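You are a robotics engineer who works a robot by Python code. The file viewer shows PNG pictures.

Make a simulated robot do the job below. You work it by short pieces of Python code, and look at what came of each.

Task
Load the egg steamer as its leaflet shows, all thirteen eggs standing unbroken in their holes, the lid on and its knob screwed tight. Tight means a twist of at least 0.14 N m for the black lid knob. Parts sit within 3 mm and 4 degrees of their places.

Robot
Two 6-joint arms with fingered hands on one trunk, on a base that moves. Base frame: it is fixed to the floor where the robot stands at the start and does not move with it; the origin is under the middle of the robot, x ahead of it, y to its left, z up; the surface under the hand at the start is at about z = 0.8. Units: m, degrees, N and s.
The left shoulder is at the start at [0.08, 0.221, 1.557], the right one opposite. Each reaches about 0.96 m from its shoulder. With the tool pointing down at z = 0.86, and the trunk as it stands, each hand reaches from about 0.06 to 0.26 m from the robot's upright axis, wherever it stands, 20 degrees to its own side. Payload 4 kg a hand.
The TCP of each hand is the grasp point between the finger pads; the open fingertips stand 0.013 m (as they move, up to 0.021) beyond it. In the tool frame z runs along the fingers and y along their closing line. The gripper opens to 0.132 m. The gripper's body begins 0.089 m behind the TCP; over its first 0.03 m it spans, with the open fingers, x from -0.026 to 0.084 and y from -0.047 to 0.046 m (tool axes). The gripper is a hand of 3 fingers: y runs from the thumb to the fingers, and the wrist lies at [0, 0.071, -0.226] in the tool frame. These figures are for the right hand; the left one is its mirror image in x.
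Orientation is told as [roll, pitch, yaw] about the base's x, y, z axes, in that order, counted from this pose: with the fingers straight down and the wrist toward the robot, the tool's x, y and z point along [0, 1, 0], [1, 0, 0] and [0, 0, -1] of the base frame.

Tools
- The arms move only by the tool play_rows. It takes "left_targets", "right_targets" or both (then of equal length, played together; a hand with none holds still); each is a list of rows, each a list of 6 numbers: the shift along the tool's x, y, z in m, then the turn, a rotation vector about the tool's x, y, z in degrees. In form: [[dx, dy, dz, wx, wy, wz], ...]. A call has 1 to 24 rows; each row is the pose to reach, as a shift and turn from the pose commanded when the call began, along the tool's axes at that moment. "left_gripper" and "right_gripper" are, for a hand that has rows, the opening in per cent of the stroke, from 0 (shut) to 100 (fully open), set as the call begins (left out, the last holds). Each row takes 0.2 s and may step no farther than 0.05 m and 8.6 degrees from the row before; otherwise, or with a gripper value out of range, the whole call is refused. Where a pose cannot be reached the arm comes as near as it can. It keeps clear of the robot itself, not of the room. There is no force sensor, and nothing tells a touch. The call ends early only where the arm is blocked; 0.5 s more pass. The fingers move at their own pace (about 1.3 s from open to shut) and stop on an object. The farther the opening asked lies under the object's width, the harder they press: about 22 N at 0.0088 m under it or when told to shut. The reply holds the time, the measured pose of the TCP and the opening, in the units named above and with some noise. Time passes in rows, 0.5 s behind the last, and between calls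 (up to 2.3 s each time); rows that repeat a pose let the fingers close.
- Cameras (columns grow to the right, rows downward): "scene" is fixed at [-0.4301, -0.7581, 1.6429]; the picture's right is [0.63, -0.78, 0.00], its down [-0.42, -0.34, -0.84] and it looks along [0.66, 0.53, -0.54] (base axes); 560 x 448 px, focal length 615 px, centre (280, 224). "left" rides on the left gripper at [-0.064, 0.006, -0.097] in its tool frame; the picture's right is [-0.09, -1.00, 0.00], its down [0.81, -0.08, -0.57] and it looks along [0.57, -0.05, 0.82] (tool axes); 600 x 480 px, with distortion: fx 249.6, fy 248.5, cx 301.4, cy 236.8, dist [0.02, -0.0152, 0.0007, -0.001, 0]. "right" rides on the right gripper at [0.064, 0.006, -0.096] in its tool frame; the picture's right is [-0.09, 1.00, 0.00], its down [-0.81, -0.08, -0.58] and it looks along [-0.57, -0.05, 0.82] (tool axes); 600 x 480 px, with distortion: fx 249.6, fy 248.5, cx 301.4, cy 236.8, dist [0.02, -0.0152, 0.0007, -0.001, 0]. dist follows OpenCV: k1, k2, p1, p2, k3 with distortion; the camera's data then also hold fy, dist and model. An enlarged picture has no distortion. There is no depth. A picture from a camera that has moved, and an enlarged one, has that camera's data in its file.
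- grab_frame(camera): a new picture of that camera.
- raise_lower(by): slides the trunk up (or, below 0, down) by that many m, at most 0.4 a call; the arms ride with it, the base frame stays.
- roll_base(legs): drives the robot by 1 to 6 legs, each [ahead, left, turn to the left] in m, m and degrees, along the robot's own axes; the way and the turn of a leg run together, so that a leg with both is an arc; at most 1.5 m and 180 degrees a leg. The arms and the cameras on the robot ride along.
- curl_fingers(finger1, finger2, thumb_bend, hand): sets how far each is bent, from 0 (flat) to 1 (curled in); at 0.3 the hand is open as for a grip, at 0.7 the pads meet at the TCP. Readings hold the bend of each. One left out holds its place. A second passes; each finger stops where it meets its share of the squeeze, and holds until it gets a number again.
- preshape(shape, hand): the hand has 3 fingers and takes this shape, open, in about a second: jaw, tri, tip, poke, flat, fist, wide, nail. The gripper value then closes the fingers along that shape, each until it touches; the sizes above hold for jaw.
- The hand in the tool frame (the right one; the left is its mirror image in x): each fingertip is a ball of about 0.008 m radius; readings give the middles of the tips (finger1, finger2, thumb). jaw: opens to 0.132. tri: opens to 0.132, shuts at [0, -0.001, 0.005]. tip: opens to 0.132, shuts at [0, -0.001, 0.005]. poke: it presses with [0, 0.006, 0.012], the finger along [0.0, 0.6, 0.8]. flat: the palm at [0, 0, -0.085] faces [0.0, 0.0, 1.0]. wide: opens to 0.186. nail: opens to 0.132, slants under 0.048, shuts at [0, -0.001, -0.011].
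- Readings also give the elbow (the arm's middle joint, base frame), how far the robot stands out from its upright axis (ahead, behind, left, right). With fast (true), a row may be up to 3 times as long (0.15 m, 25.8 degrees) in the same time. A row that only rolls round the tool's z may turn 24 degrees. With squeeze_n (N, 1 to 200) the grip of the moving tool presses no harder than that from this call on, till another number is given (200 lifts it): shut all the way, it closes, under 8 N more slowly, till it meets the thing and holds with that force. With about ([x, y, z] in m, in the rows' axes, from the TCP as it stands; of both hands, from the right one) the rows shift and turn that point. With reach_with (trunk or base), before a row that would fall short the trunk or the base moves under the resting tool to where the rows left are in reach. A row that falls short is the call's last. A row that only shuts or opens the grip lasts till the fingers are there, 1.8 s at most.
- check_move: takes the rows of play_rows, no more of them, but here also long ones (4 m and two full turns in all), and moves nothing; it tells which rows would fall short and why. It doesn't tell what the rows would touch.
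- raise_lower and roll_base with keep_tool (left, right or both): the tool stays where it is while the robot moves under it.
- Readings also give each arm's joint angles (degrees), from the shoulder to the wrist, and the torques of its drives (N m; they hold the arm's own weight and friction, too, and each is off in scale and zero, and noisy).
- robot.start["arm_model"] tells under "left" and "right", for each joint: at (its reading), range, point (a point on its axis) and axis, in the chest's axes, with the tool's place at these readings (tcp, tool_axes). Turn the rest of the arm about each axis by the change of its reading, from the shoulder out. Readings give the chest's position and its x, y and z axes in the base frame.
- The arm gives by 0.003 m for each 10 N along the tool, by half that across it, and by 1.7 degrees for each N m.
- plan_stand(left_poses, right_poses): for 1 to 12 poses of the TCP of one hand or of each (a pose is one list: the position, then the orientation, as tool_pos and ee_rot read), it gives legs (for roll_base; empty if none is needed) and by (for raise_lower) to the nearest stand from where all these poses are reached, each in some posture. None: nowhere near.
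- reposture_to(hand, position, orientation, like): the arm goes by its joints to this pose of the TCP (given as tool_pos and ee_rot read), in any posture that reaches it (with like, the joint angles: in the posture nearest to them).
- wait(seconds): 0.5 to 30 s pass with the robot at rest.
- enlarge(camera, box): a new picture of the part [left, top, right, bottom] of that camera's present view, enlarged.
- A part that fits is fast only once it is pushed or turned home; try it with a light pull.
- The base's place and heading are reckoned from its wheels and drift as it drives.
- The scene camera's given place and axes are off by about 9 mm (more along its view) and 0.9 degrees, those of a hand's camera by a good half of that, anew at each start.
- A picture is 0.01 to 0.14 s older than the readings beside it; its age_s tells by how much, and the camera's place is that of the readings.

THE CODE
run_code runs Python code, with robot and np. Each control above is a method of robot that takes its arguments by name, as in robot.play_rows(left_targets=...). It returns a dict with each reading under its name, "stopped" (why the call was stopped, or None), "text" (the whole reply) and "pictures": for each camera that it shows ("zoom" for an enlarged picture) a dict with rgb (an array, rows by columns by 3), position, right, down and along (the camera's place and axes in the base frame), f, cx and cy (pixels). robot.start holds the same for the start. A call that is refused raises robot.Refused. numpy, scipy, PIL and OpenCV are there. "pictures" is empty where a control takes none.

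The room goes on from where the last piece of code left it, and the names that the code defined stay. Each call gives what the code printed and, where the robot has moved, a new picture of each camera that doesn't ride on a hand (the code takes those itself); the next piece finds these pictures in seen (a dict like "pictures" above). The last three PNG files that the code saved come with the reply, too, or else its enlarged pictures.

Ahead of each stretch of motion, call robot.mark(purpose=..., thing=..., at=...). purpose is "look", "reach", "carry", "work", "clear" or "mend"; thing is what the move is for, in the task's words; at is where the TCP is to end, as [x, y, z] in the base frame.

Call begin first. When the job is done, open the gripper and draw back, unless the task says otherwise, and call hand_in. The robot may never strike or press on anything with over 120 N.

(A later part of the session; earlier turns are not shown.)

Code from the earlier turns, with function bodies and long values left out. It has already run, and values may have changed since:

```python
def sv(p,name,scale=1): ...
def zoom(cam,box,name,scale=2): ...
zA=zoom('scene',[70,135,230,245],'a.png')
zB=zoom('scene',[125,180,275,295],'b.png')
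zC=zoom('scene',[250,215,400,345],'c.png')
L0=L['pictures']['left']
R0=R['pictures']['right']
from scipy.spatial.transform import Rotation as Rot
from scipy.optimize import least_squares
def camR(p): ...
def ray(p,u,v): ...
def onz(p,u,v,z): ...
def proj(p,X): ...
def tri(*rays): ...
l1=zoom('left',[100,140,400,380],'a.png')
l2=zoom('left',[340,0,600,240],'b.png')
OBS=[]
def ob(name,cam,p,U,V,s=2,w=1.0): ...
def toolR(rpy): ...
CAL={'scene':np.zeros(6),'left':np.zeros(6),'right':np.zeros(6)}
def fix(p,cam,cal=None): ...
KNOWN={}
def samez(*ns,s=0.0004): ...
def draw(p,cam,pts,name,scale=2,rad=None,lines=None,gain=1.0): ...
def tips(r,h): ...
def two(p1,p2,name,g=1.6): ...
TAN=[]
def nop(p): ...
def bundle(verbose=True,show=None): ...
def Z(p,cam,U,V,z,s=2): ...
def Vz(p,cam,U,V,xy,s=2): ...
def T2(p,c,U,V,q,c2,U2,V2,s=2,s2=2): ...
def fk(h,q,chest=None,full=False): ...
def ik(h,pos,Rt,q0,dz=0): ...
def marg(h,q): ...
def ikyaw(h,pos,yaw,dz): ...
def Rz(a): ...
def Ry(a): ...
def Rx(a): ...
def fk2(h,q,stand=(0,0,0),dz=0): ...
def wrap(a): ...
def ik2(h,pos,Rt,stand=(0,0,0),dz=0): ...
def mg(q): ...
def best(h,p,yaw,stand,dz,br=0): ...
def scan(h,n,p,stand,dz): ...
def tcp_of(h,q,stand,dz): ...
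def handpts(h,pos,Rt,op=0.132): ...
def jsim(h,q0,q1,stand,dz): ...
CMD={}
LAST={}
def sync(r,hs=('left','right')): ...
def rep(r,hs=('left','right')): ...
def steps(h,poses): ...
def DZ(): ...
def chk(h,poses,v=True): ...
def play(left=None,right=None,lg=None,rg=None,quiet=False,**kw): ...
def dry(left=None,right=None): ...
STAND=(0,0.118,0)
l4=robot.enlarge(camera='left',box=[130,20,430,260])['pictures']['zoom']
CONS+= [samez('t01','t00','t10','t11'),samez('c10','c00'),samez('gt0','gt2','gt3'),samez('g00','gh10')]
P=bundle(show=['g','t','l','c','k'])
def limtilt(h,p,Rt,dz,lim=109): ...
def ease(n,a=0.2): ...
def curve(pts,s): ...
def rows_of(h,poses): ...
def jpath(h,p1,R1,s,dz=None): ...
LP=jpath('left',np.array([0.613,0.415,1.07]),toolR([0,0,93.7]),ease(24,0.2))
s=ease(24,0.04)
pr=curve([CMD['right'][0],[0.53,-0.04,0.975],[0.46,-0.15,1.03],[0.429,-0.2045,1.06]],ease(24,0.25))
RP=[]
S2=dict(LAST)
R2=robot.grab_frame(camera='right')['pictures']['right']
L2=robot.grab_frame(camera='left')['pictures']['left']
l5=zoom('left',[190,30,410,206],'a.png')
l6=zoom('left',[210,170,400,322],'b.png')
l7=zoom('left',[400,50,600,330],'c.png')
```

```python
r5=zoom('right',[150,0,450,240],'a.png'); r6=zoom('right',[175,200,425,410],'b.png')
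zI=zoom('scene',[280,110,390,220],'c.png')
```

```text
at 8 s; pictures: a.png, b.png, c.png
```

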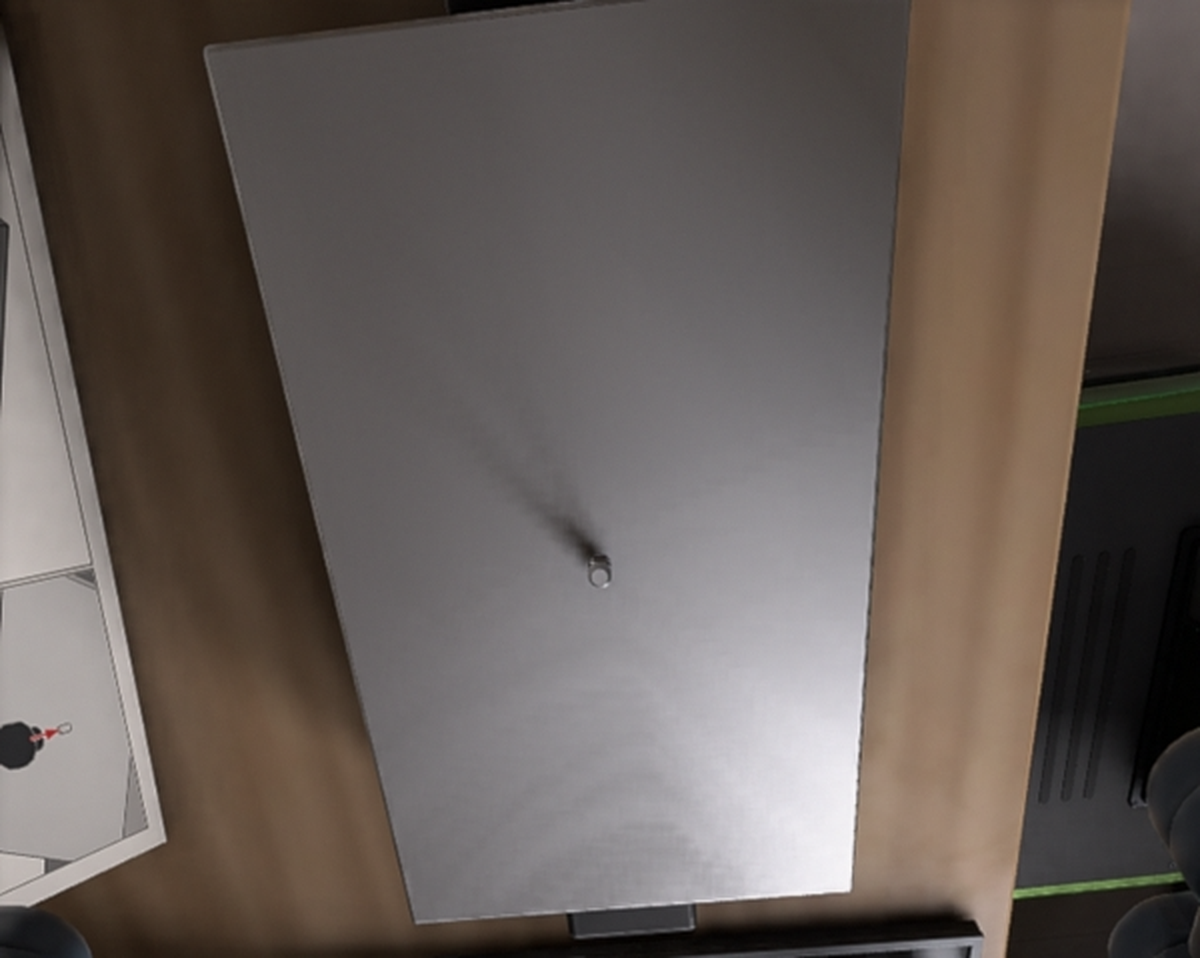

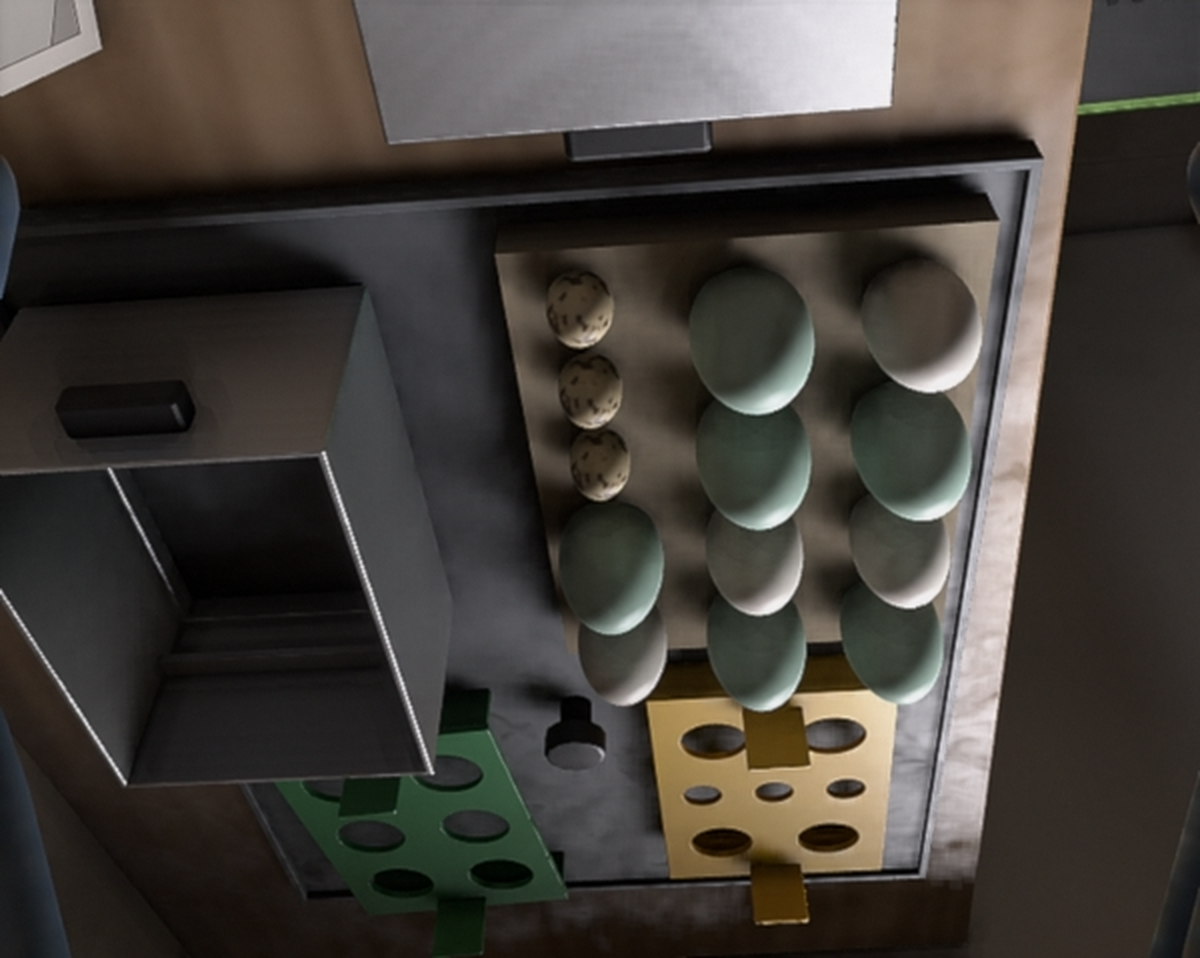

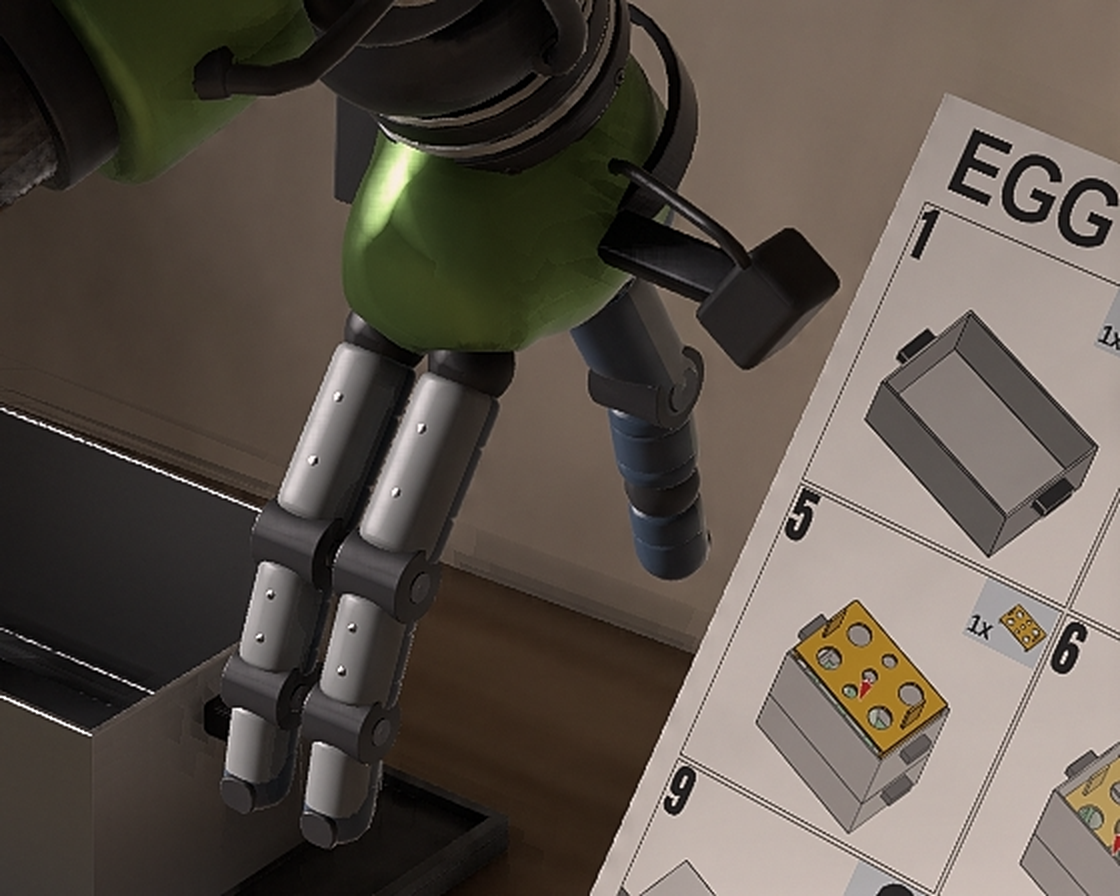

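```python
for n,U,V in [('g11',89,88),('g10',1094,205),('g00',944,812),('g01',152,742),('gh12',299,307),('gh11',589,339),('gh10',871,369),('gh02',308,617),('gh01',566,642),('gh00',818,665)]: ob(n,'left',l5,U,V)
for n,U,V in [('gA0',160,566),('gA1',147,402),('gB0',968,644),('gB1',1001,490)]: ob(n,'left',l5,U,V)
for n,U,V in [('y11',106,244),('y10',900,370),('y00',769,723),('y01',96,634),('knob',812,219),('c11',1100,266),('c01',870,772),('yh12',274,381),('yh10',707,447),('yh02',255,567),('yh00',655,621),('yq2',500,387),('yq1',476,510),('yq0',454,618)]: ob(n,'left',l6,U,V)
for n,U,V in [('t11',847,99),('t01',587,544),('t00',1067,633),('l11',1183,743),('l01',950,932)]: ob(n,'left',l7,U,V)
for n,U,V in [('l10',204,47),('l11',414,923),('l01',851,891),('stud',599,577),('f1',166,841)]: ob(n,'right',r5,U,V)
for n,U,V in [('c10',496,254),('c00',998,220),('t00',325,454),('t01',433,775),('t11',126,785),('tb00',362,286),('y10',647,702),('y11',670,878),('y01',883,871),('g01',568,898),('g11',369,914),('g00',491,730),('knob',577,755)]: ob(n,'right',r6,U,V)
for n,U,V in [('y01',78,489),('yh12',360,424),('yh02',222,489),('yh00',419,593),('yq2',475,463),('yq1',388,506),('yq0',298,549)]: ob(n,'scene',zA,U,V)
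ob('c01','scene',zB,73,412); ob('c11','left',l2,336,815); ob('stud','scene',zC,553,286); ob('l00','scene',zC,711,578)
for i,(C,(U,V)) in enumerate(zip(tips(S2,'right'),[(340,810),(257,778),(672,543)])): ob('R2_%d'%i,'scene',zI,U,V,w=0.5); KNOWN['R2_%d'%i]=(C,0.001)
CONS+=[samez('y11','y01','yh12','yh10','yh02','yh00','yq0','yq1','yq2'),samez('c10','c11','c01'),samez('gt0','gA0','gA1','gB0','gB1'),samez('l11','l00')]
E0={tuple(L0['position']),tuple(R0['position'])}
DRIFT=np.zeros(3); FR={}
def fkey(c,p): return (c,)+tuple(np.round(p['position'],4))+tuple(np.round(p['along'],4))
def fix(p,cam,cal=None,fr=None,drift=None):
    c=(cal or CAL)[cam]; Rm=camR(p); q=dict(p); fr=FR if fr is None else fr; drift=DRIFT if drift is None else drift
    pos=np.array(p['position'])+Rm@c[:3]; R2=Rm@Rot.from_rotvec(c[3:]).as_matrix()
    if cam!='scene':
        k=fkey(cam,p)
        if k in fr: pos=pos+fr[k][:3]; R2=Rot.from_rotvec(fr[k][3:]).as_matrix()@R2
        if tuple(p['position']) in E0:
            Rd=Rz(np.degrees(drift[2])); pos=Rd@pos+[drift[0],drift[1],0]; R2=Rd@R2
    q['position']=pos; q['right'],q['down'],q['along']=R2[:,0],R2[:,1],R2[:,2]; return q
def bundle(show=None):
    global DRIFT
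    names=sorted({o[0] for o in OBS}); cams=['scene','left','right']
    frs=sorted({fkey(o[1],o[2]) for o in OBS if o[1]!='scene'})
    X0=[]
    for n in names:
        rs=[ray(fix(o[2],o[1]),o[3],o[4]) for o in OBS if o[0]==n]
        if n in P: X0.append(P[n])
        elif n in KNOWN: X0.append(np.array(KNOWN[n][0]))
        elif len(rs)>1: X0.append(tri(*rs)[0])
        else:
            o_,d_=rs[0]; X0.append(o_+d_*(0.85-o_[2])/d_[2])
    nf=21+6*len(frs)
    x0=np.concatenate([CAL[c] for c in cams]+[DRIFT]+[FR.get(k,np.zeros(6)) for k in frs]+X0)
    groups={}
    for j,(n,c,p,u,v,w) in enumerate(OBS):
        d=camR(p).T@ray(p,u,v)[1]; groups.setdefault(fkey(c,p),[c,p,[]])[2].append((j,names.index(n),d[0]/d[2],d[1]/d[2],p['f'],w))
    for g in groups.values(): g[2]=np.array(g[2])
    tans=[(c,camR(p).T@ray(p,u,v)[1],camR(p).T@(C-p['position']),rad,s) for c,p,u,v,C,rad,s in TAN]
    def un(x): return {c:x[6*i:6*i+6] for i,c in enumerate(cams)},x[18:21],{k:x[21+6*i:27+6*i] for i,k in enumerate(frs)},x[nf:].reshape(-1,3)
    def res(x):
        cal,dr,fr,X=un(x); Pd=dict(zip(names,X)); E=np.zeros((len(OBS),2))
        for c,p,A in groups.values():
            q=fix(p,c,cal,fr,dr); Y=(X[A[:,1].astype(int)]-q['position'])@camR(q)
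            sig=np.hypot(0.8/A[:,4],0.00025/np.linalg.norm(Y,axis=1))/A[:,5]
            E[A[:,0].astype(int)]=(Y[:,:2]/Y[:,2:]-A[:,2:4])/sig[:,None]
        r=list(E.ravel()); Rc={c:Rot.from_rotvec(cal[c][3:]).as_matrix() for c in cams}
        for c,d,C,rad,s in tans:
            v=C-cal[c][:3]; dd=Rc[c]@d; r.append((np.sqrt(v@v-(v@dd)**2)-rad)/s)
        for c in cams:
            s=1 if c=='scene' else 0.6
            r+=list(cal[c][:3]/(np.array([0.005,0.005,0.008])*s))+list(cal[c][3:]/(np.radians(0.55)*s))
        r+=list(dr/[0.002,0.002,0.003])
        for k in frs: r+=list(fr[k]/([0.0005]*3+[np.radians(0.1)]*3))
        for n,(Xk,s) in KNOWN.items():
            if n in ('Lf1','Lf2','Lt','Rf1','Rf2','Rt'): Xk=Rz(np.degrees(dr[2]))@Xk+[dr[0],dr[1],0]
            if n in Pd: r+=list((Pd[n]-Xk)/s)
        for f in CONS: r+=list(f(Pd))
        return np.array(r)
    s=least_squares(res,x0,loss='soft_l1',f_scale=2,x_scale=0.001,max_nfev=12)
    cal,dr,fr,X=un(s.x); DRIFT=dr.copy()
    for c in cams: CAL[c]=cal[c].copy()
    FR.update({k:v.copy() for k,v in fr.items()})
    cov=np.linalg.pinv(s.jac.T@s.jac); sd=np.sqrt(np.diag(cov))
    for i,c in enumerate(cams): print(c,np.round(cal[c][:3]*1000,1),np.round(np.degrees(cal[c][3:]),2),'sd',np.round(sd[6*i:6*i+3]*1000,1),np.round(np.degrees(sd[6*i+3:6*i+6]),2))
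    print('drift',dr)
    for k in frs: print(k[:4],np.round(fr[k][:3]*1000,1),np.round(np.degrees(fr[k][3:]),2))
    rr=res(s.x)
    for i,n in enumerate(names):
        if show is None or any(n.startswith(a) for a in show): print(n,X[i],' '.join('%s%.1f'%(o[1][0],np.hypot(*rr[2*j:2*j+2])) for j,o in enumerate(OBS) if o[0]==n))
    return dict(zip(names,X.copy()))
P=bundle()
```

```text
scene [ 0.9 -1.5 -2.7] [-0.53  0.59  0.37] sd [2.  1.8 2.5] [0.07 0.08 0.07]
left [ 1.   2.1 -2. ] [0.16 0.63 0.15] sd [0.5 0.4 0.5] [0.11 0.11 0.1 ]
right [ 0.7 -3.6 -3.3] [0.18 0.09 0.06] sd [0.5 0.4 0.6] [0.09 0.11 0.1 ]
drift [ 0.0002  0.0005 -0.0011]
('left', np.float64(0.6076), np.float64(0.1579), np.float64(1.0387)) [ 0.5 -0.5 -0.6] [-0.08  0.    0.01]
('left', np.float64(0.608), np.float64(0.2744), np.float64(1.0383)) [0.2 0.7 0.4] [ 0.07 -0.01 -0.02]
('left', np.float64(0.6738), np.float64(0.4255), np.float64(1.1664)) [ 0.  -0.9  0.4] [-0.12 -0.02  0.08]
('right', np.float64(0.4189), np.float64(-0.266), np.float64(1.1573)) [ 0.6  0.3 -0.2] [ 0.02 -0.11 -0.09]
('right', np.float64(0.5909), np.float64(0.0888), np.float64(1.0394)) [-0.2  0.1 -0.5] [ 0.03 -0.03  0.04]
('right', np.float64(0.5911), np.float64(-0.0286), np.float64(1.0388)) [-0.2  0.4  0. ] [-0.    0.01 -0.02]
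L1_0 [0.6751 0.3274 0.9365] s0.4
L1_1 [0.6755 0.3503 0.9361] s0.5
L1_2 [0.5265 0.3385 0.9379] s0.8
Lf1 [0.6755 0.2091 0.9364] s0.4
Lf2 [0.6759 0.2323 0.9361] s0.6
Lt [0.5268 0.2207 0.9376] s0.4
R1_0 [0.6591 0.038  0.9368] s0.7
R1_1 [0.6594 0.0142 0.9364] s0.6
R1_2 [0.5109 0.0257 0.9379] s0.3
R2_0 [ 0.3524 -0.2127  1.0565] s0.1
R2_1 [ 0.353  -0.189   1.0559] s0.1
R2_2 [ 0.5011 -0.2052  1.0578] s0.2
Rf1 [ 0.6592 -0.0795  0.9368] s0.7
Rf2 [ 0.6594 -0.1032  0.9368] s0.6
Rt [ 0.5107 -0.0918  0.938 ] s0.3
c00 [0.3076 0.0035 0.8261] r1.6 s1.2 r1.2
c01 [0.318  0.2661 0.8262] l0.8 s0.8
c10 [ 0.494  -0.0046  0.8262] s0.3 r0.4 r1.1 r0.5
c11 [0.504  0.258  0.8263] l0.8 l0.8
f0 [ 0.5353 -0.5073  0.805 ] s0.5 r0.5
f1 [ 0.6198 -0.0978  0.8049] s1.2 r0.4 r0.5 r0.7
g00 [0.5547 0.3108 0.834 ] s0.2 l0.9 l0.4 l1.3 r1.0
g01 [0.5415 0.5128 0.8341] s1.8 l0.6 l0.7 r0.5
g10 [0.6859 0.3194 0.8341] s1.0 l0.6 l1.2 s0.8 l0.4
g11 [0.6723 0.5214 0.8339] s0.5 l0.9 l0.4 r0.9
gA0 [0.5917 0.5026 0.8634] l0.7
gA1 [0.623  0.5043 0.8638] l0.6
gB0 [0.6034 0.3266 0.8643] l0.8
gB1 [0.6348 0.3298 0.8647] l0.7
gh00 [0.5857 0.3517 0.834 ] s1.4 l1.0 l1.1 l1.2
gh01 [0.5818 0.4137 0.834 ] s0.9 l1.0 l0.5 l0.3
gh02 [0.5779 0.4755 0.8339] s0.8 l1.0 l0.1
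gh10 [0.6498 0.3563 0.834 ] l1.1 s0.9 l0.5 l0.8
gh11 [0.6457 0.4181 0.834 ] s1.1 l1.2 l0.5 l0.3
gh12 [0.6417 0.4796 0.834 ] s0.5 l1.0 l0.3
gt0 [0.5928 0.5066 0.8622] s4.8 l3.7
gt1 [0.6237 0.5061 0.8642] s1.7 l2.0
gt2 [0.6038 0.328  0.8639] l0.5 s6.2 l1.4
gt3 [0.6357 0.3303 0.8633] l0.6 s3.0 l1.4
knob [0.512  0.3361 0.8377] s0.6 l1.3 l0.8 r1.2
l00 [ 0.3943 -0.2837  0.8577] s4.5
l01 [ 0.3618 -0.0958  0.8916] s1.0 r1.0 l0.8 r1.0
l10 [ 0.494  -0.3132  0.8913] s1.6 r0.6 r0.6
l11 [ 0.5028 -0.1006  0.8911] s0.7 r0.6 r0.9 l1.6 r1.4
m10 [ 0.7057 -0.031   0.8136] s0.9 r0.6
m11 [0.7276 0.543  0.8135] s2.1 l0.9
stud [ 0.4278 -0.2038  0.9035] r0.7 s0.8
t00 [0.5505 0.0143 0.8996] s0.4 r0.3 l0.7 r1.3
t01 [0.5584 0.2258 0.8995] s0.7 l0.6 s0.5 l0.6 r0.8
t10 [0.691  0.0088 0.8996] s0.0
t11 [0.6986 0.2203 0.8992] s0.7 l0.6 r1.1
tb00 [0.5506 0.0136 0.8156] s0.5 r0.5 r2.0
y00 [0.3382 0.3046 0.8302] s0.6 l0.6 l0.1
y01 [0.3445 0.5064 0.8301] l0.5 r1.7 s1.8
y10 [0.4692 0.3007 0.8303] s0.2 l0.2 l0.3 r0.1
y11 [0.475  0.5023 0.8303] s0.3 l0.6 l0.4 r1.1
yh00 [0.3735 0.347  0.8301] l0.6 s0.7
yh02 [0.3769 0.4622 0.8301] l0.4 s0.6
yh10 [0.445  0.3475 0.8398] l1.9
yh12 [0.4407 0.4602 0.8302] l0.3 s0.5
yq0 [0.3661 0.4049 0.8302] l0.7 s0.7
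yq1 [0.4066 0.4034 0.8302] l0.3 s0.4
yq2 [0.4478 0.4023 0.8302] l0.4 s0.5
at 8 s; pictures: none, as the robot has not moved
```

```python
OBS[:]=[o for o in OBS if not (o[0].startswith('gt') or o[0] in('l00','yh10','gA0','gA1','gB0','gB1'))]
CONS=[samez('g00','g01','g11','g10','gh02','gh12','gh01','gh11','gh00','gh10'),samez('y11','y10','y00','y01','yh12','yh02','yh00','yq0','yq1','yq2'),samez('l11','l10','l01'),samez('m11','m10'),samez('f0','f1'),samez('t01','t00','t10','t11'),samez('c10','c00','c11','c01')]
P=bundle(show=['l','stud','knob'])
def rect(a00,a10,a11,a01):
    c=(a00+a10+a11+a01)/4; ex=(a10-a00+a11-a01)/2; ey=(a01-a00+a11-a10)/2
    yaw=(np.degrees(np.arctan2(ex[1],ex[0]))*ex@ex+(np.degrees(np.arctan2(ey[1],ey[0]))-90)*ey@ey)/(ex@ex+ey@ey)
    print('centre',c,'size %.4f %.4f'%(np.linalg.norm(ex),np.linalg.norm(ey)),'yaw %.2f'%yaw); return c,yaw
def loc(X,c,yaw): return Rz(-yaw)@(np.array(X)-c)
def wld(X,c,yaw): return c+Rz(yaw)@np.array(X,float)
LC,LY=rect(Z(zC,'scene',711,579,P['l11'][2]),P['l10'],P['l11'],P['l01'])
GC,GY=rect(P['g00'],P['g10'],P['g11'],P['g01']); YC,YY=rect(P['y00'],P['y10'],P['y11'],P['y01']); TC,TY=rect(P['t00'],P['t10'],P['t11'],P['t01'])
for n in P:
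    if n.startswith('gh'): print(n,loc(P[n],GC,GY))
    if n.startswith('yh') or n.startswith('yq'): print(n,loc(P[n],YC,YY))
print('tab feet inner',[loc(Z(l5,'left',U,V,GC[2]),GC,GY) for U,V in [(185,387),(194,524),(968,467),(936,607)]])
print('tab foot outer',[loc(Z(l4,'left',U,V,GC[2]),GC,GY) for U,V in [(505,471),(660,474)]])
for zt in (0.864,0.866,0.868):
    print(zt,[loc(Z(l5,'left',U,V,zt),GC,GY)[:2] for U,V in [(131,403),(147,402),(160,566),(146,568),(1001,490),(1015,493),(968,644),(978,645)]])
    print('  ',[loc(Z(l1,'left',U,V,zt),GC,GY)[:2] for U,V in [(742,922),(651,921),(740,548),(609,546)]])
print('hole d',np.linalg.norm(Z(l5,'left',495,338,GC[2])-Z(l5,'left',683,340,GC[2])),np.linalg.norm(Z(l6,'left',200,380,YC[2])-Z(l6,'left',348,382,YC[2])),np.linalg.norm(Z(l6,'left',456,386,YC[2])-Z(l6,'left',544,388,YC[2])))
```

```text
scene [ 0.8 -0.5 -6.9] [-0.5   0.59  0.37] sd [2.  1.7 2.4] [0.07 0.08 0.07]
left [ 0.9  2.1 -2.4] [0.07 0.7  0.09] sd [0.5 0.4 0.5] [0.11 0.11 0.1 ]
right [ 0.7 -3.6 -4. ] [0.13 0.09 0.03] sd [0.5 0.4 0.6] [0.09 0.11 0.1 ]
drift [-0.0001  0.0004 -0.0014]
('left', np.float64(0.6076), np.float64(0.1579), np.float64(1.0387)) [ 0.4 -0.2 -0.3] [-0.1  -0.04  0.03]
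('left', np.float64(0.608), np.float64(0.2744), np.float64(1.0383)) [-0.   0.7  0.4] [ 0.13  0.01 -0.02]
('left', np.float64(0.6738), np.float64(0.4255), np.float64(1.1664)) [ 0.1 -0.5  0.5] [-0.09  0.    0.03]
('right', np.float64(0.4189), np.float64(-0.266), np.float64(1.1573)) [ 0.3 -0.1 -0. ] [-0.03 -0.09 -0.08]
('right', np.float64(0.5909), np.float64(0.0888), np.float64(1.0394)) [-0.3 -0.  -0.4] [ 0.01 -0.02  0.05]
('right', np.float64(0.5911), np.float64(-0.0286), np.float64(1.0388)) [-0.2  0.   0. ] [-0.01  0.01 -0.02]
knob [0.5114 0.3364 0.8379] s0.7 l1.3 l0.7 r1.3
l01 [ 0.3611 -0.0965  0.8921] s0.5 r0.7 l0.6 r0.9
l10 [ 0.4936 -0.314   0.8919] s0.5 r0.5 r0.3
l11 [ 0.5025 -0.1011  0.8918] s0.6 r0.9 r1.0 l1.3 r1.4
stud [ 0.4276 -0.2043  0.9031] r0.5 s0.7
centre [ 0.4279 -0.2048  0.8919] size 0.1404 0.2121 yaw -2.15
centre [0.6132 0.4166 0.8344] size 0.1315 0.2027 yaw 3.84
centre [0.4058 0.4039 0.8304] size 0.1311 0.2023 yaw -1.68
centre [0.6245 0.1173 0.8997] size 0.1408 0.2122 yaw -2.10
gh00 [-0.0322 -0.0624 -0.0001]
gh01 [-0.0319 -0.0002 -0.    ]
gh02 [-0.0318  0.0618 -0.0001]
gh10 [ 0.0322 -0.0621 -0.0001]
gh11 [ 0.0322 -0.0001  0.    ]
gh12 [0.0323 0.0616 0.    ]
yh00 [-0.0316 -0.0576 -0.0001]
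yh02 [-0.0316  0.0579 -0.0001]
yh12 [ 0.0325  0.0578 -0.0001]
yq0 [-0.0407  0.0001 -0.    ]
yq1 [-0.0001 -0.0001 -0.    ]
yq2 [ 0.0412  0.     -0.    ]
tab feet inner [array([0.0148, 0.0869, 0.    ]), array([-0.0132,  0.0871,  0.    ]), array([ 0.0151, -0.0877,  0.    ]), array([-0.0156, -0.0876,  0.    ])]
tab foot outer [array([ 0.0155, -0.0896,  0.    ]), array([-0.0154, -0.0899,  0.    ])]
0.864 [array([0.015 , 0.0905]), array([0.0155, 0.0873]), array([-0.0158,  0.0876]), array([-0.0164,  0.0906]), array([ 0.0155, -0.0876]), array([ 0.0152, -0.0907]), array([-0.0159, -0.0885]), array([-0.0159, -0.0908])]
   [array([-0.0157,  0.094 ]), array([0.0158, 0.0934]), array([-0.0158, -0.0854]), array([ 0.0161, -0.0854])]
0.866 [array([0.0153, 0.0899]), array([0.0158, 0.0867]), array([-0.0153,  0.087 ]), array([-0.0159,  0.09  ]), array([ 0.0158, -0.087 ]), array([ 0.0155, -0.0901]), array([-0.0154, -0.0879]), array([-0.0154, -0.0902])]
   [array([-0.0158,  0.09  ]), array([0.0154, 0.0895]), array([-0.0159, -0.0873]), array([ 0.0157, -0.0874])]
0.868 [array([0.0156, 0.0893]), array([0.0161, 0.0862]), array([-0.0147,  0.0865]), array([-0.0154,  0.0894]), array([ 0.0161, -0.0864]), array([ 0.0158, -0.0895]), array([-0.0149, -0.0873]), array([-0.0149, -0.0896])]
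   [array([-0.0159,  0.086 ]), array([0.0149, 0.0855]), array([-0.016 , -0.0892]), array([ 0.0152, -0.0893])]
hole d 0.04043055974693468 0.0381615887565665 0.02288860688427753
at 8 s; pictures: none, as the robot has not moved
```

```python
def trunk(by):
    r=robot.raise_lower(by=by)
    for h in CMD: CMD[h]=(CMD[h][0]+[0,0,by],CMD[h][1])
    rep(r); return r
r=trunk(-0.12)
r=robot.preshape(shape='wide',hand='right'); rep(r,['right']); print(r['right_fingertips'],r['right_bend'])
R3=robot.grab_frame(camera='right')['pictures']['right']
draw(R3,'right',[P[n] for n in P if n[0] in 'clts' ],'a.png',gain=1.3)
zJ=robot.enlarge(camera='scene',box=[260,160,400,290])['pictures']['zoom']
draw(zJ,'scene',tips(r,'right'),'b.png',rad=0.008,gain=1.3)
```

```text
left [0.6114 0.4149 0.9512] [-0.1, 0.1, 93.6] w 0.1318 err mm [-1.6 -0.1  1.2] deg [-0.1 -0.1 -0.1] q [15.6, 27.1, 0.0, 79.0, 42.1, -109.7, 91.5]
right [ 0.4265 -0.2034  0.9424] [-0.1, 0.2, 178.2] w 0.1319 err mm [-2.5  1.1  2.4] deg [ 0.1 -0.2  0.2] q [20.2, -11.3, 0.0, 125.9, 12.3, -76.1, 162.8]
t 10.1 chest [0.0043, 0.1186, 1.4368]
right [ 0.4261 -0.2034  0.9419] [-0.1, 0.2, 178.2] w 0.1851 err mm [-2.9  1.1  1.9] deg [ 0.1 -0.2  0.2] q [20.2, -11.4, 0.0, 125.8, 12.3, -76.0, 162.8]
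t 11.0 chest [0.0038, 0.1186, 1.4371]
[[0.0121, 0.102, -0.0117], [-0.0118, 0.101, -0.0119], [-0.0001, -0.1037, -0.0147]] [0.03, 0.03, 0.13]
at 11 s; pictures: scene, a.png, b.png
```

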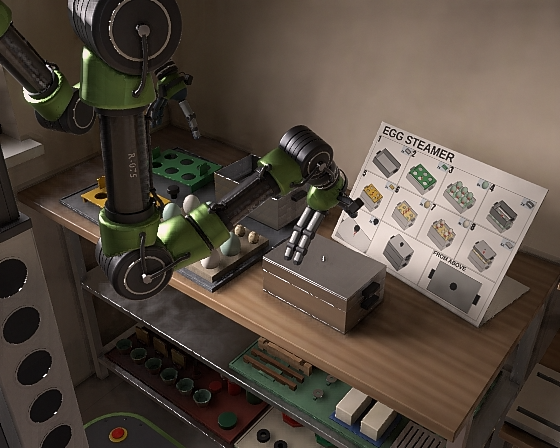

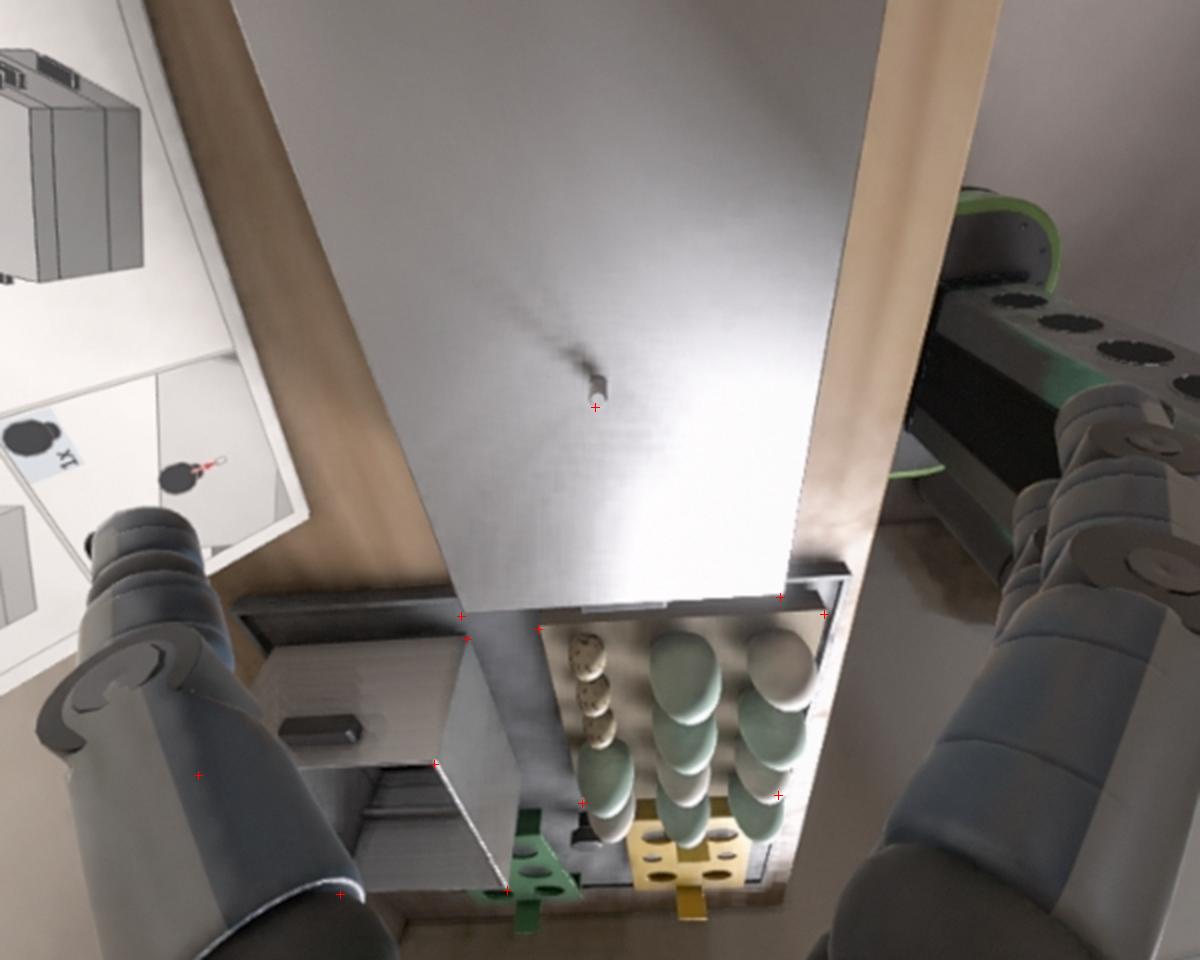

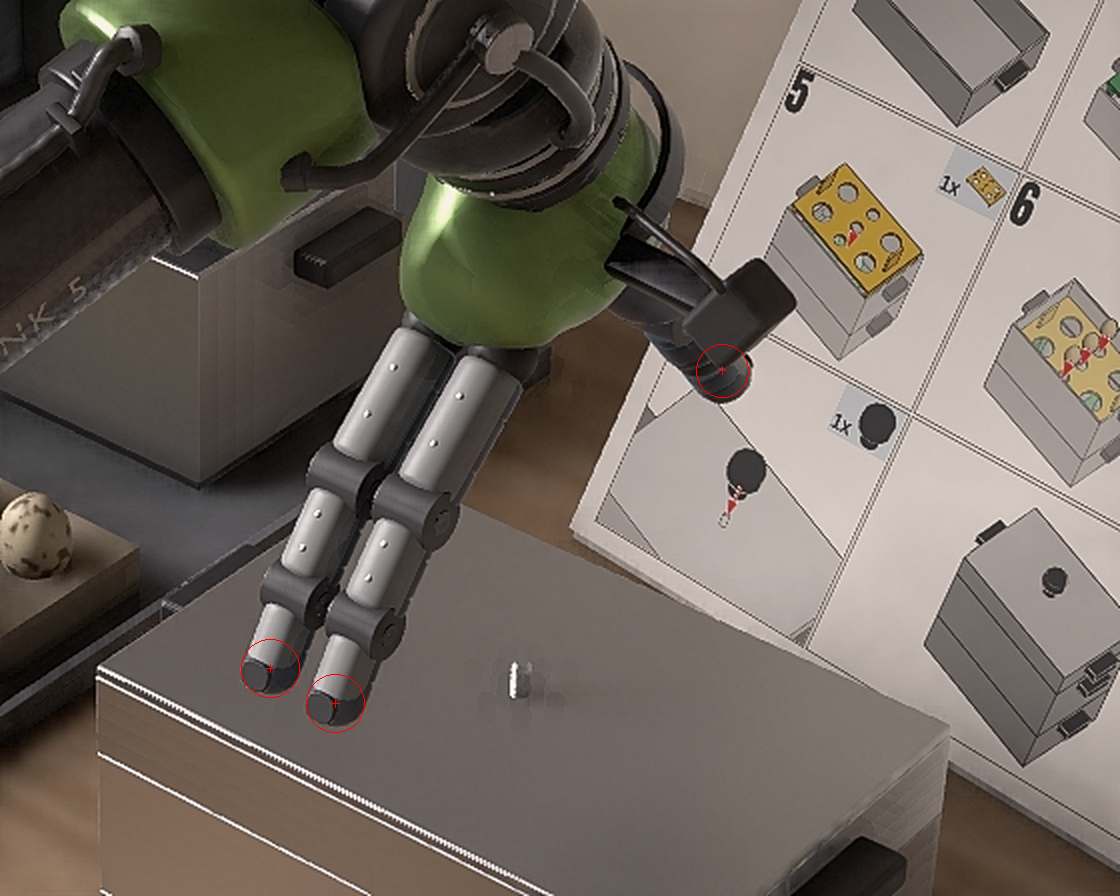

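```python
r7=zoom('right',[200,150,440,342],'a.png')
g=[robot.grab_frame(camera='right') for i in range(4)]
print([k for k in g[0] if k!='pictures'])
for x in g: print(x.get('clock'),x.get('right_tool_pos'),x.get('right_ee_rot'),x['pictures']['right']['position'],x.get('right_joint torques'))
```

```text
['stopped', 'text', 'taken']
None None None [ 0.4179 -0.2694  1.0382] None
None None None [ 0.4179 -0.2694  1.0382] None
None None None [ 0.4179 -0.2694  1.0382] None
None None None [ 0.4179 -0.2694  1.0382] None
at 11 s; pictures: a.png
```

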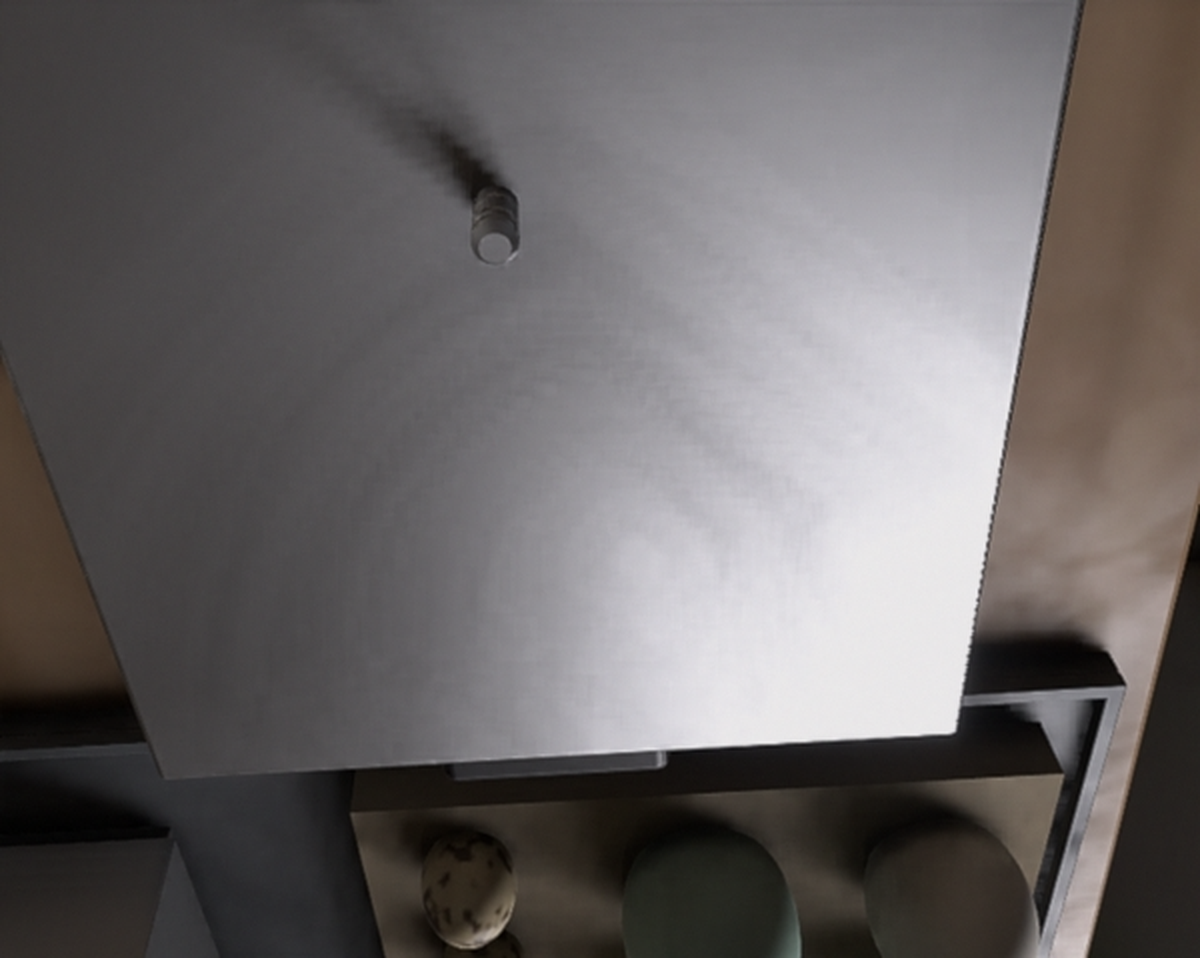

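```python
for n,U,V in [('stud',494,248),('l11',166,779),('l01',957,733),('c10',351,813),('c00',1063,772),('tb00',173,837)]: ob(n,'right',r7,U,V)
P=bundle(show=['l','stud'])
LC,LY=rect(Z(zC,'scene',711,579,P['l11'][2]),P['l10'],P['l11'],P['l01'])
def resync(h): sync(LAST,[h])
def line(h,p1,R1=None,n=None,a=0.3,v=0.02):
    p0,R0_=CMD[h]; p1=np.array(p1,float); R1=R0_ if R1 is None else R1
    rv=Rot.from_matrix(R1@R0_.T).as_rotvec()
    if n is None: n=int(max(2,np.ceil(np.linalg.norm(p1-p0)/v),np.ceil(np.degrees(np.linalg.norm(rv))/5.5)))
    return [(p0+(p1-p0)*u,Rot.from_rotvec(rv*u).as_matrix()@R0_) for u in ease(n,a)]
resync('right')
tgt=np.array([LC[0],LC[1],LC[2]-0.007+0.003])
robot.mark(purpose='reach',thing='lid',at=tgt.tolist())
r=play(right=line('right',tgt,toolR([0,0,180+LY]),n=5),rg=86); print(r['right_fingertips'],r['right_bend'],r['right_joint torques'])
zK=robot.enlarge(camera='scene',box=[250,195,390,320])['pictures']['zoom']; sv(zK,'b.png',2)
sv(robot.grab_frame(camera='right')['pictures']['right'],'a.png',2)
```

```text
scene [-0.1 -0.3 -9.2] [-0.5   0.63  0.37] sd [2.  1.7 2.4] [0.07 0.08 0.07]
left [ 1.   2.1 -2.5] [0.07 0.69 0.11] sd [0.5 0.4 0.5] [0.11 0.11 0.09]
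right [ 0.6 -3.5 -4.1] [0.07 0.08 0.06] sd [0.5 0.4 0.5] [0.09 0.1  0.09]
drift [-0.0002  0.0002 -0.0016]
('left', np.float64(0.6076), np.float64(0.1579), np.float64(1.0387)) [ 0.3 -0.2 -0.3] [-0.1  -0.04  0.03]
('left', np.float64(0.608), np.float64(0.2744), np.float64(1.0383)) [-0.1  0.6  0.4] [ 0.12  0.01 -0.02]
('left', np.float64(0.6738), np.float64(0.4255), np.float64(1.1664)) [ 0.1 -0.4  0.5] [-0.08  0.01  0.02]
('right', np.float64(0.4179), np.float64(-0.2694), np.float64(1.0382)) [0.4 0.7 0.2] [ 0.12 -0.04 -0.02]
('right', np.float64(0.4189), np.float64(-0.266), np.float64(1.1573)) [-0.  -0.6  0. ] [-0.09 -0.05 -0.05]
('right', np.float64(0.5909), np.float64(0.0888), np.float64(1.0394)) [-0.4 -0.1 -0.4] [ 0.01 -0.02  0.05]
('right', np.float64(0.5911), np.float64(-0.0286), np.float64(1.0388)) [-0.1  0.   0.1] [ 0.01  0.02 -0.03]
l01 [ 0.3604 -0.0967  0.8922] s0.2 r0.7 l0.5 r0.9 r1.0
l10 [ 0.4932 -0.3146  0.892 ] s0.3 r0.7 r0.4
l11 [ 0.5019 -0.1016  0.8918] s0.8 r1.4 r1.3 l1.1 r0.9 r1.0
stud [ 0.4274 -0.205   0.9025] r0.2 s1.4 r0.9
centre [ 0.4273 -0.2053  0.8919] size 0.1405 0.2124 yaw -2.15
right [ 0.426  -0.2058  0.8881] [0.3, -0.5, 177.7] w 0.1617 err mm [-1.3 -0.5  0.2] deg [-0.3  0.5 -0.1] q [19.9, -13.1, 0.0, 118.1, 12.0, -67.1, 161.5]
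t 12.6 chest [0.0038, 0.1186, 1.4371]
[[0.0122, 0.0879, -0.0037], [-0.0121, 0.0881, -0.0033], [0.0, -0.0892, -0.0043]] [0.17, 0.17, 0.31] [0.78, 5.71, 0.51, 7.41, 0.15, 0.6, -0.13]
at 13 s; pictures: scene, b.png, a.png
```

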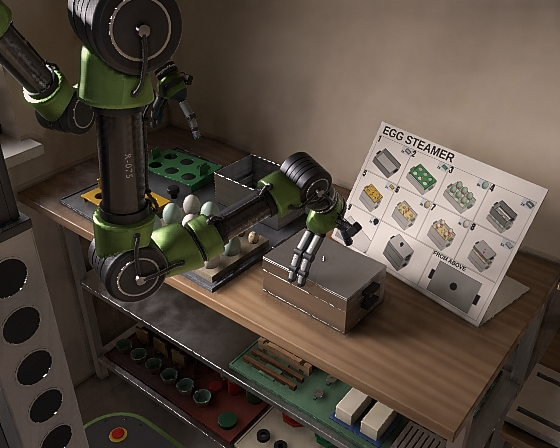

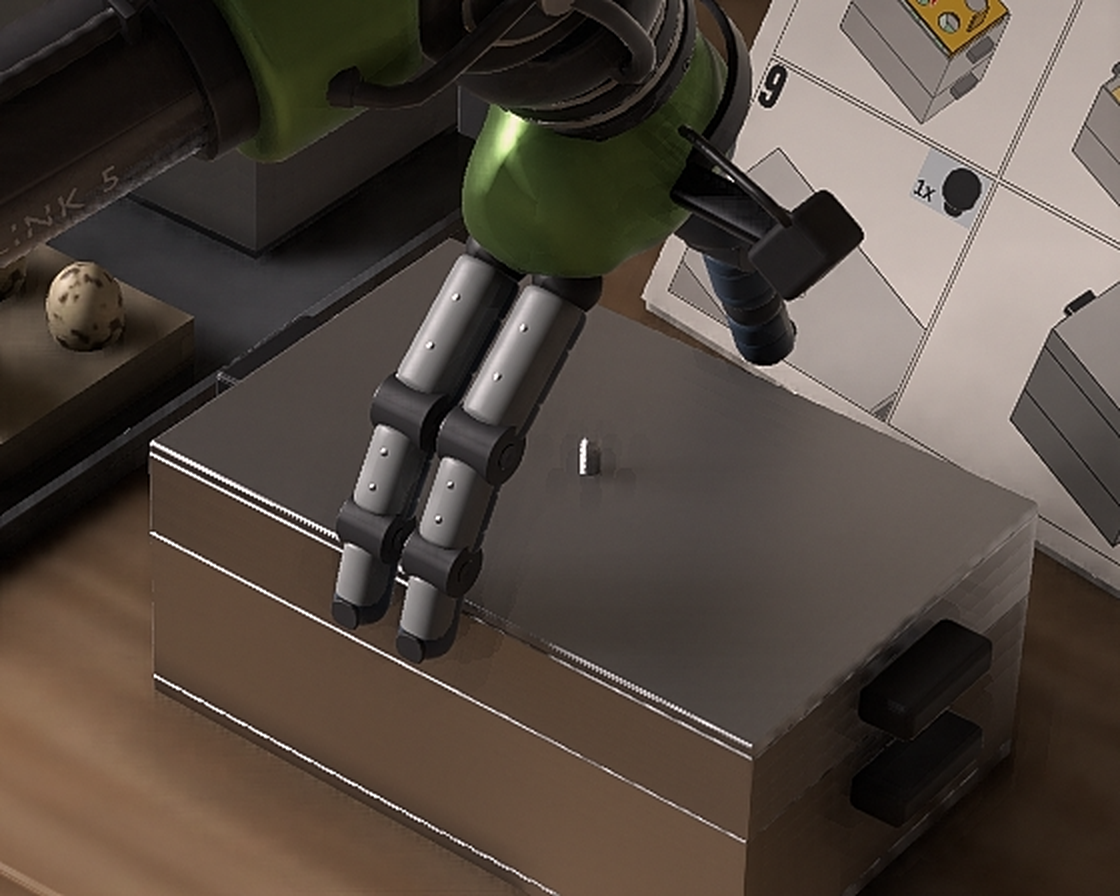

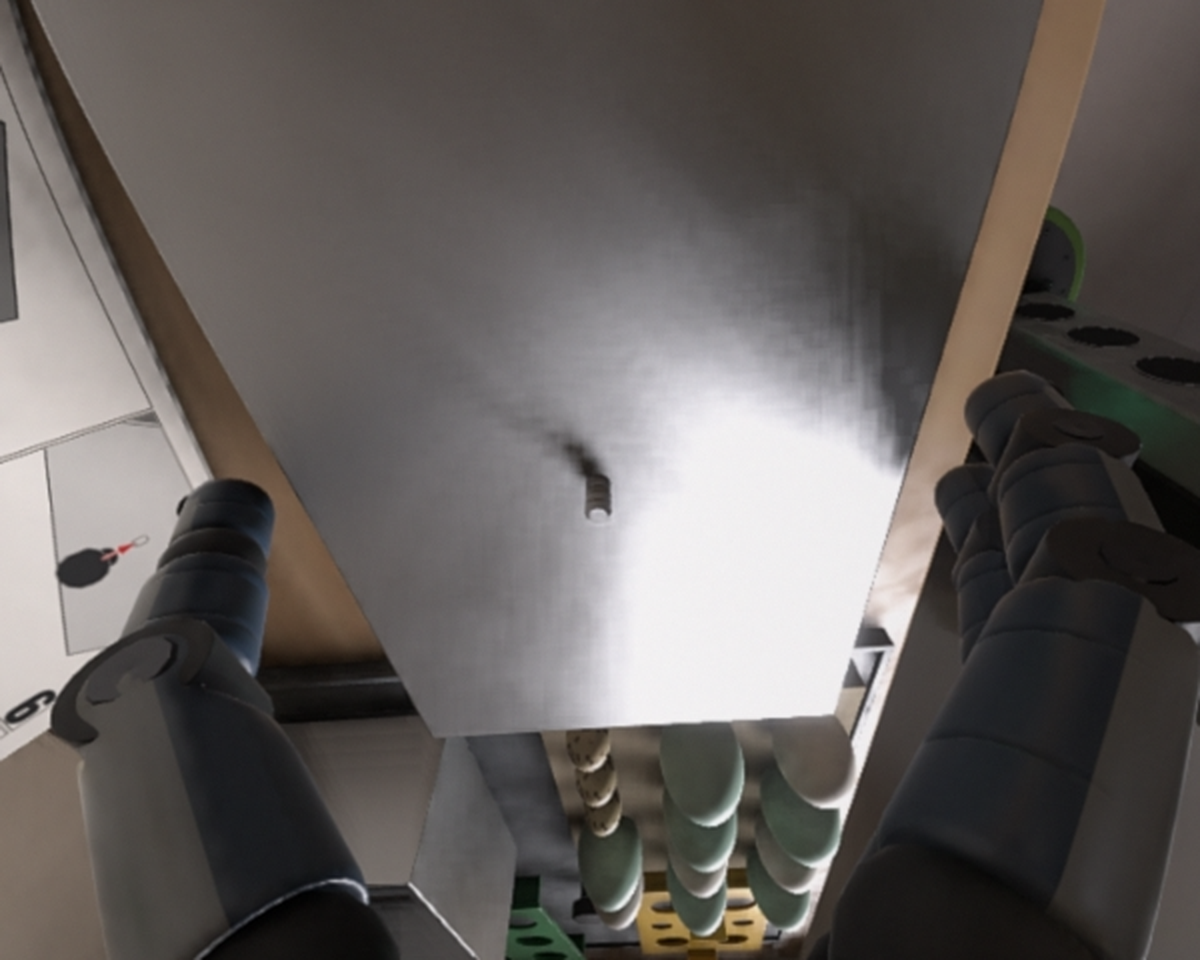

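```python
p,Rm=CMD['right']; p=p+[0.001,0.0003,-0.002]
r=play(right=[(p,Rm)]*2,rg=0,squeeze_n=18); print(r['right_fingertips'],r['right_bend'],r['right_joint torques'])
sv(robot.grab_frame(camera='right')['pictures']['right'],'a.png',2)
zK=zoom('scene',[250,195,390,320],'b.png')
```

```text
right [ 0.4282 -0.2054  0.8879] [0.3, -0.5, 177.7] w 0.143 err mm [-0.1 -0.4  2. ] deg [-0.3  0.5 -0.1] q [19.8, -12.9, 0.0, 117.8, 12.0, -66.8, 161.5]
t 13.6 chest [0.0018, 0.119, 1.436]
[[0.0127, 0.0792, 0.0017], [-0.0127, 0.0799, 0.0027], [0.0003, -0.081, 0.0006]] [0.24, 0.24, 0.31] [-0.34, 5.73, -0.05, 7.56, -0.01, 0.52, -0.04]
at 14 s; pictures: scene, a.png, b.png
```

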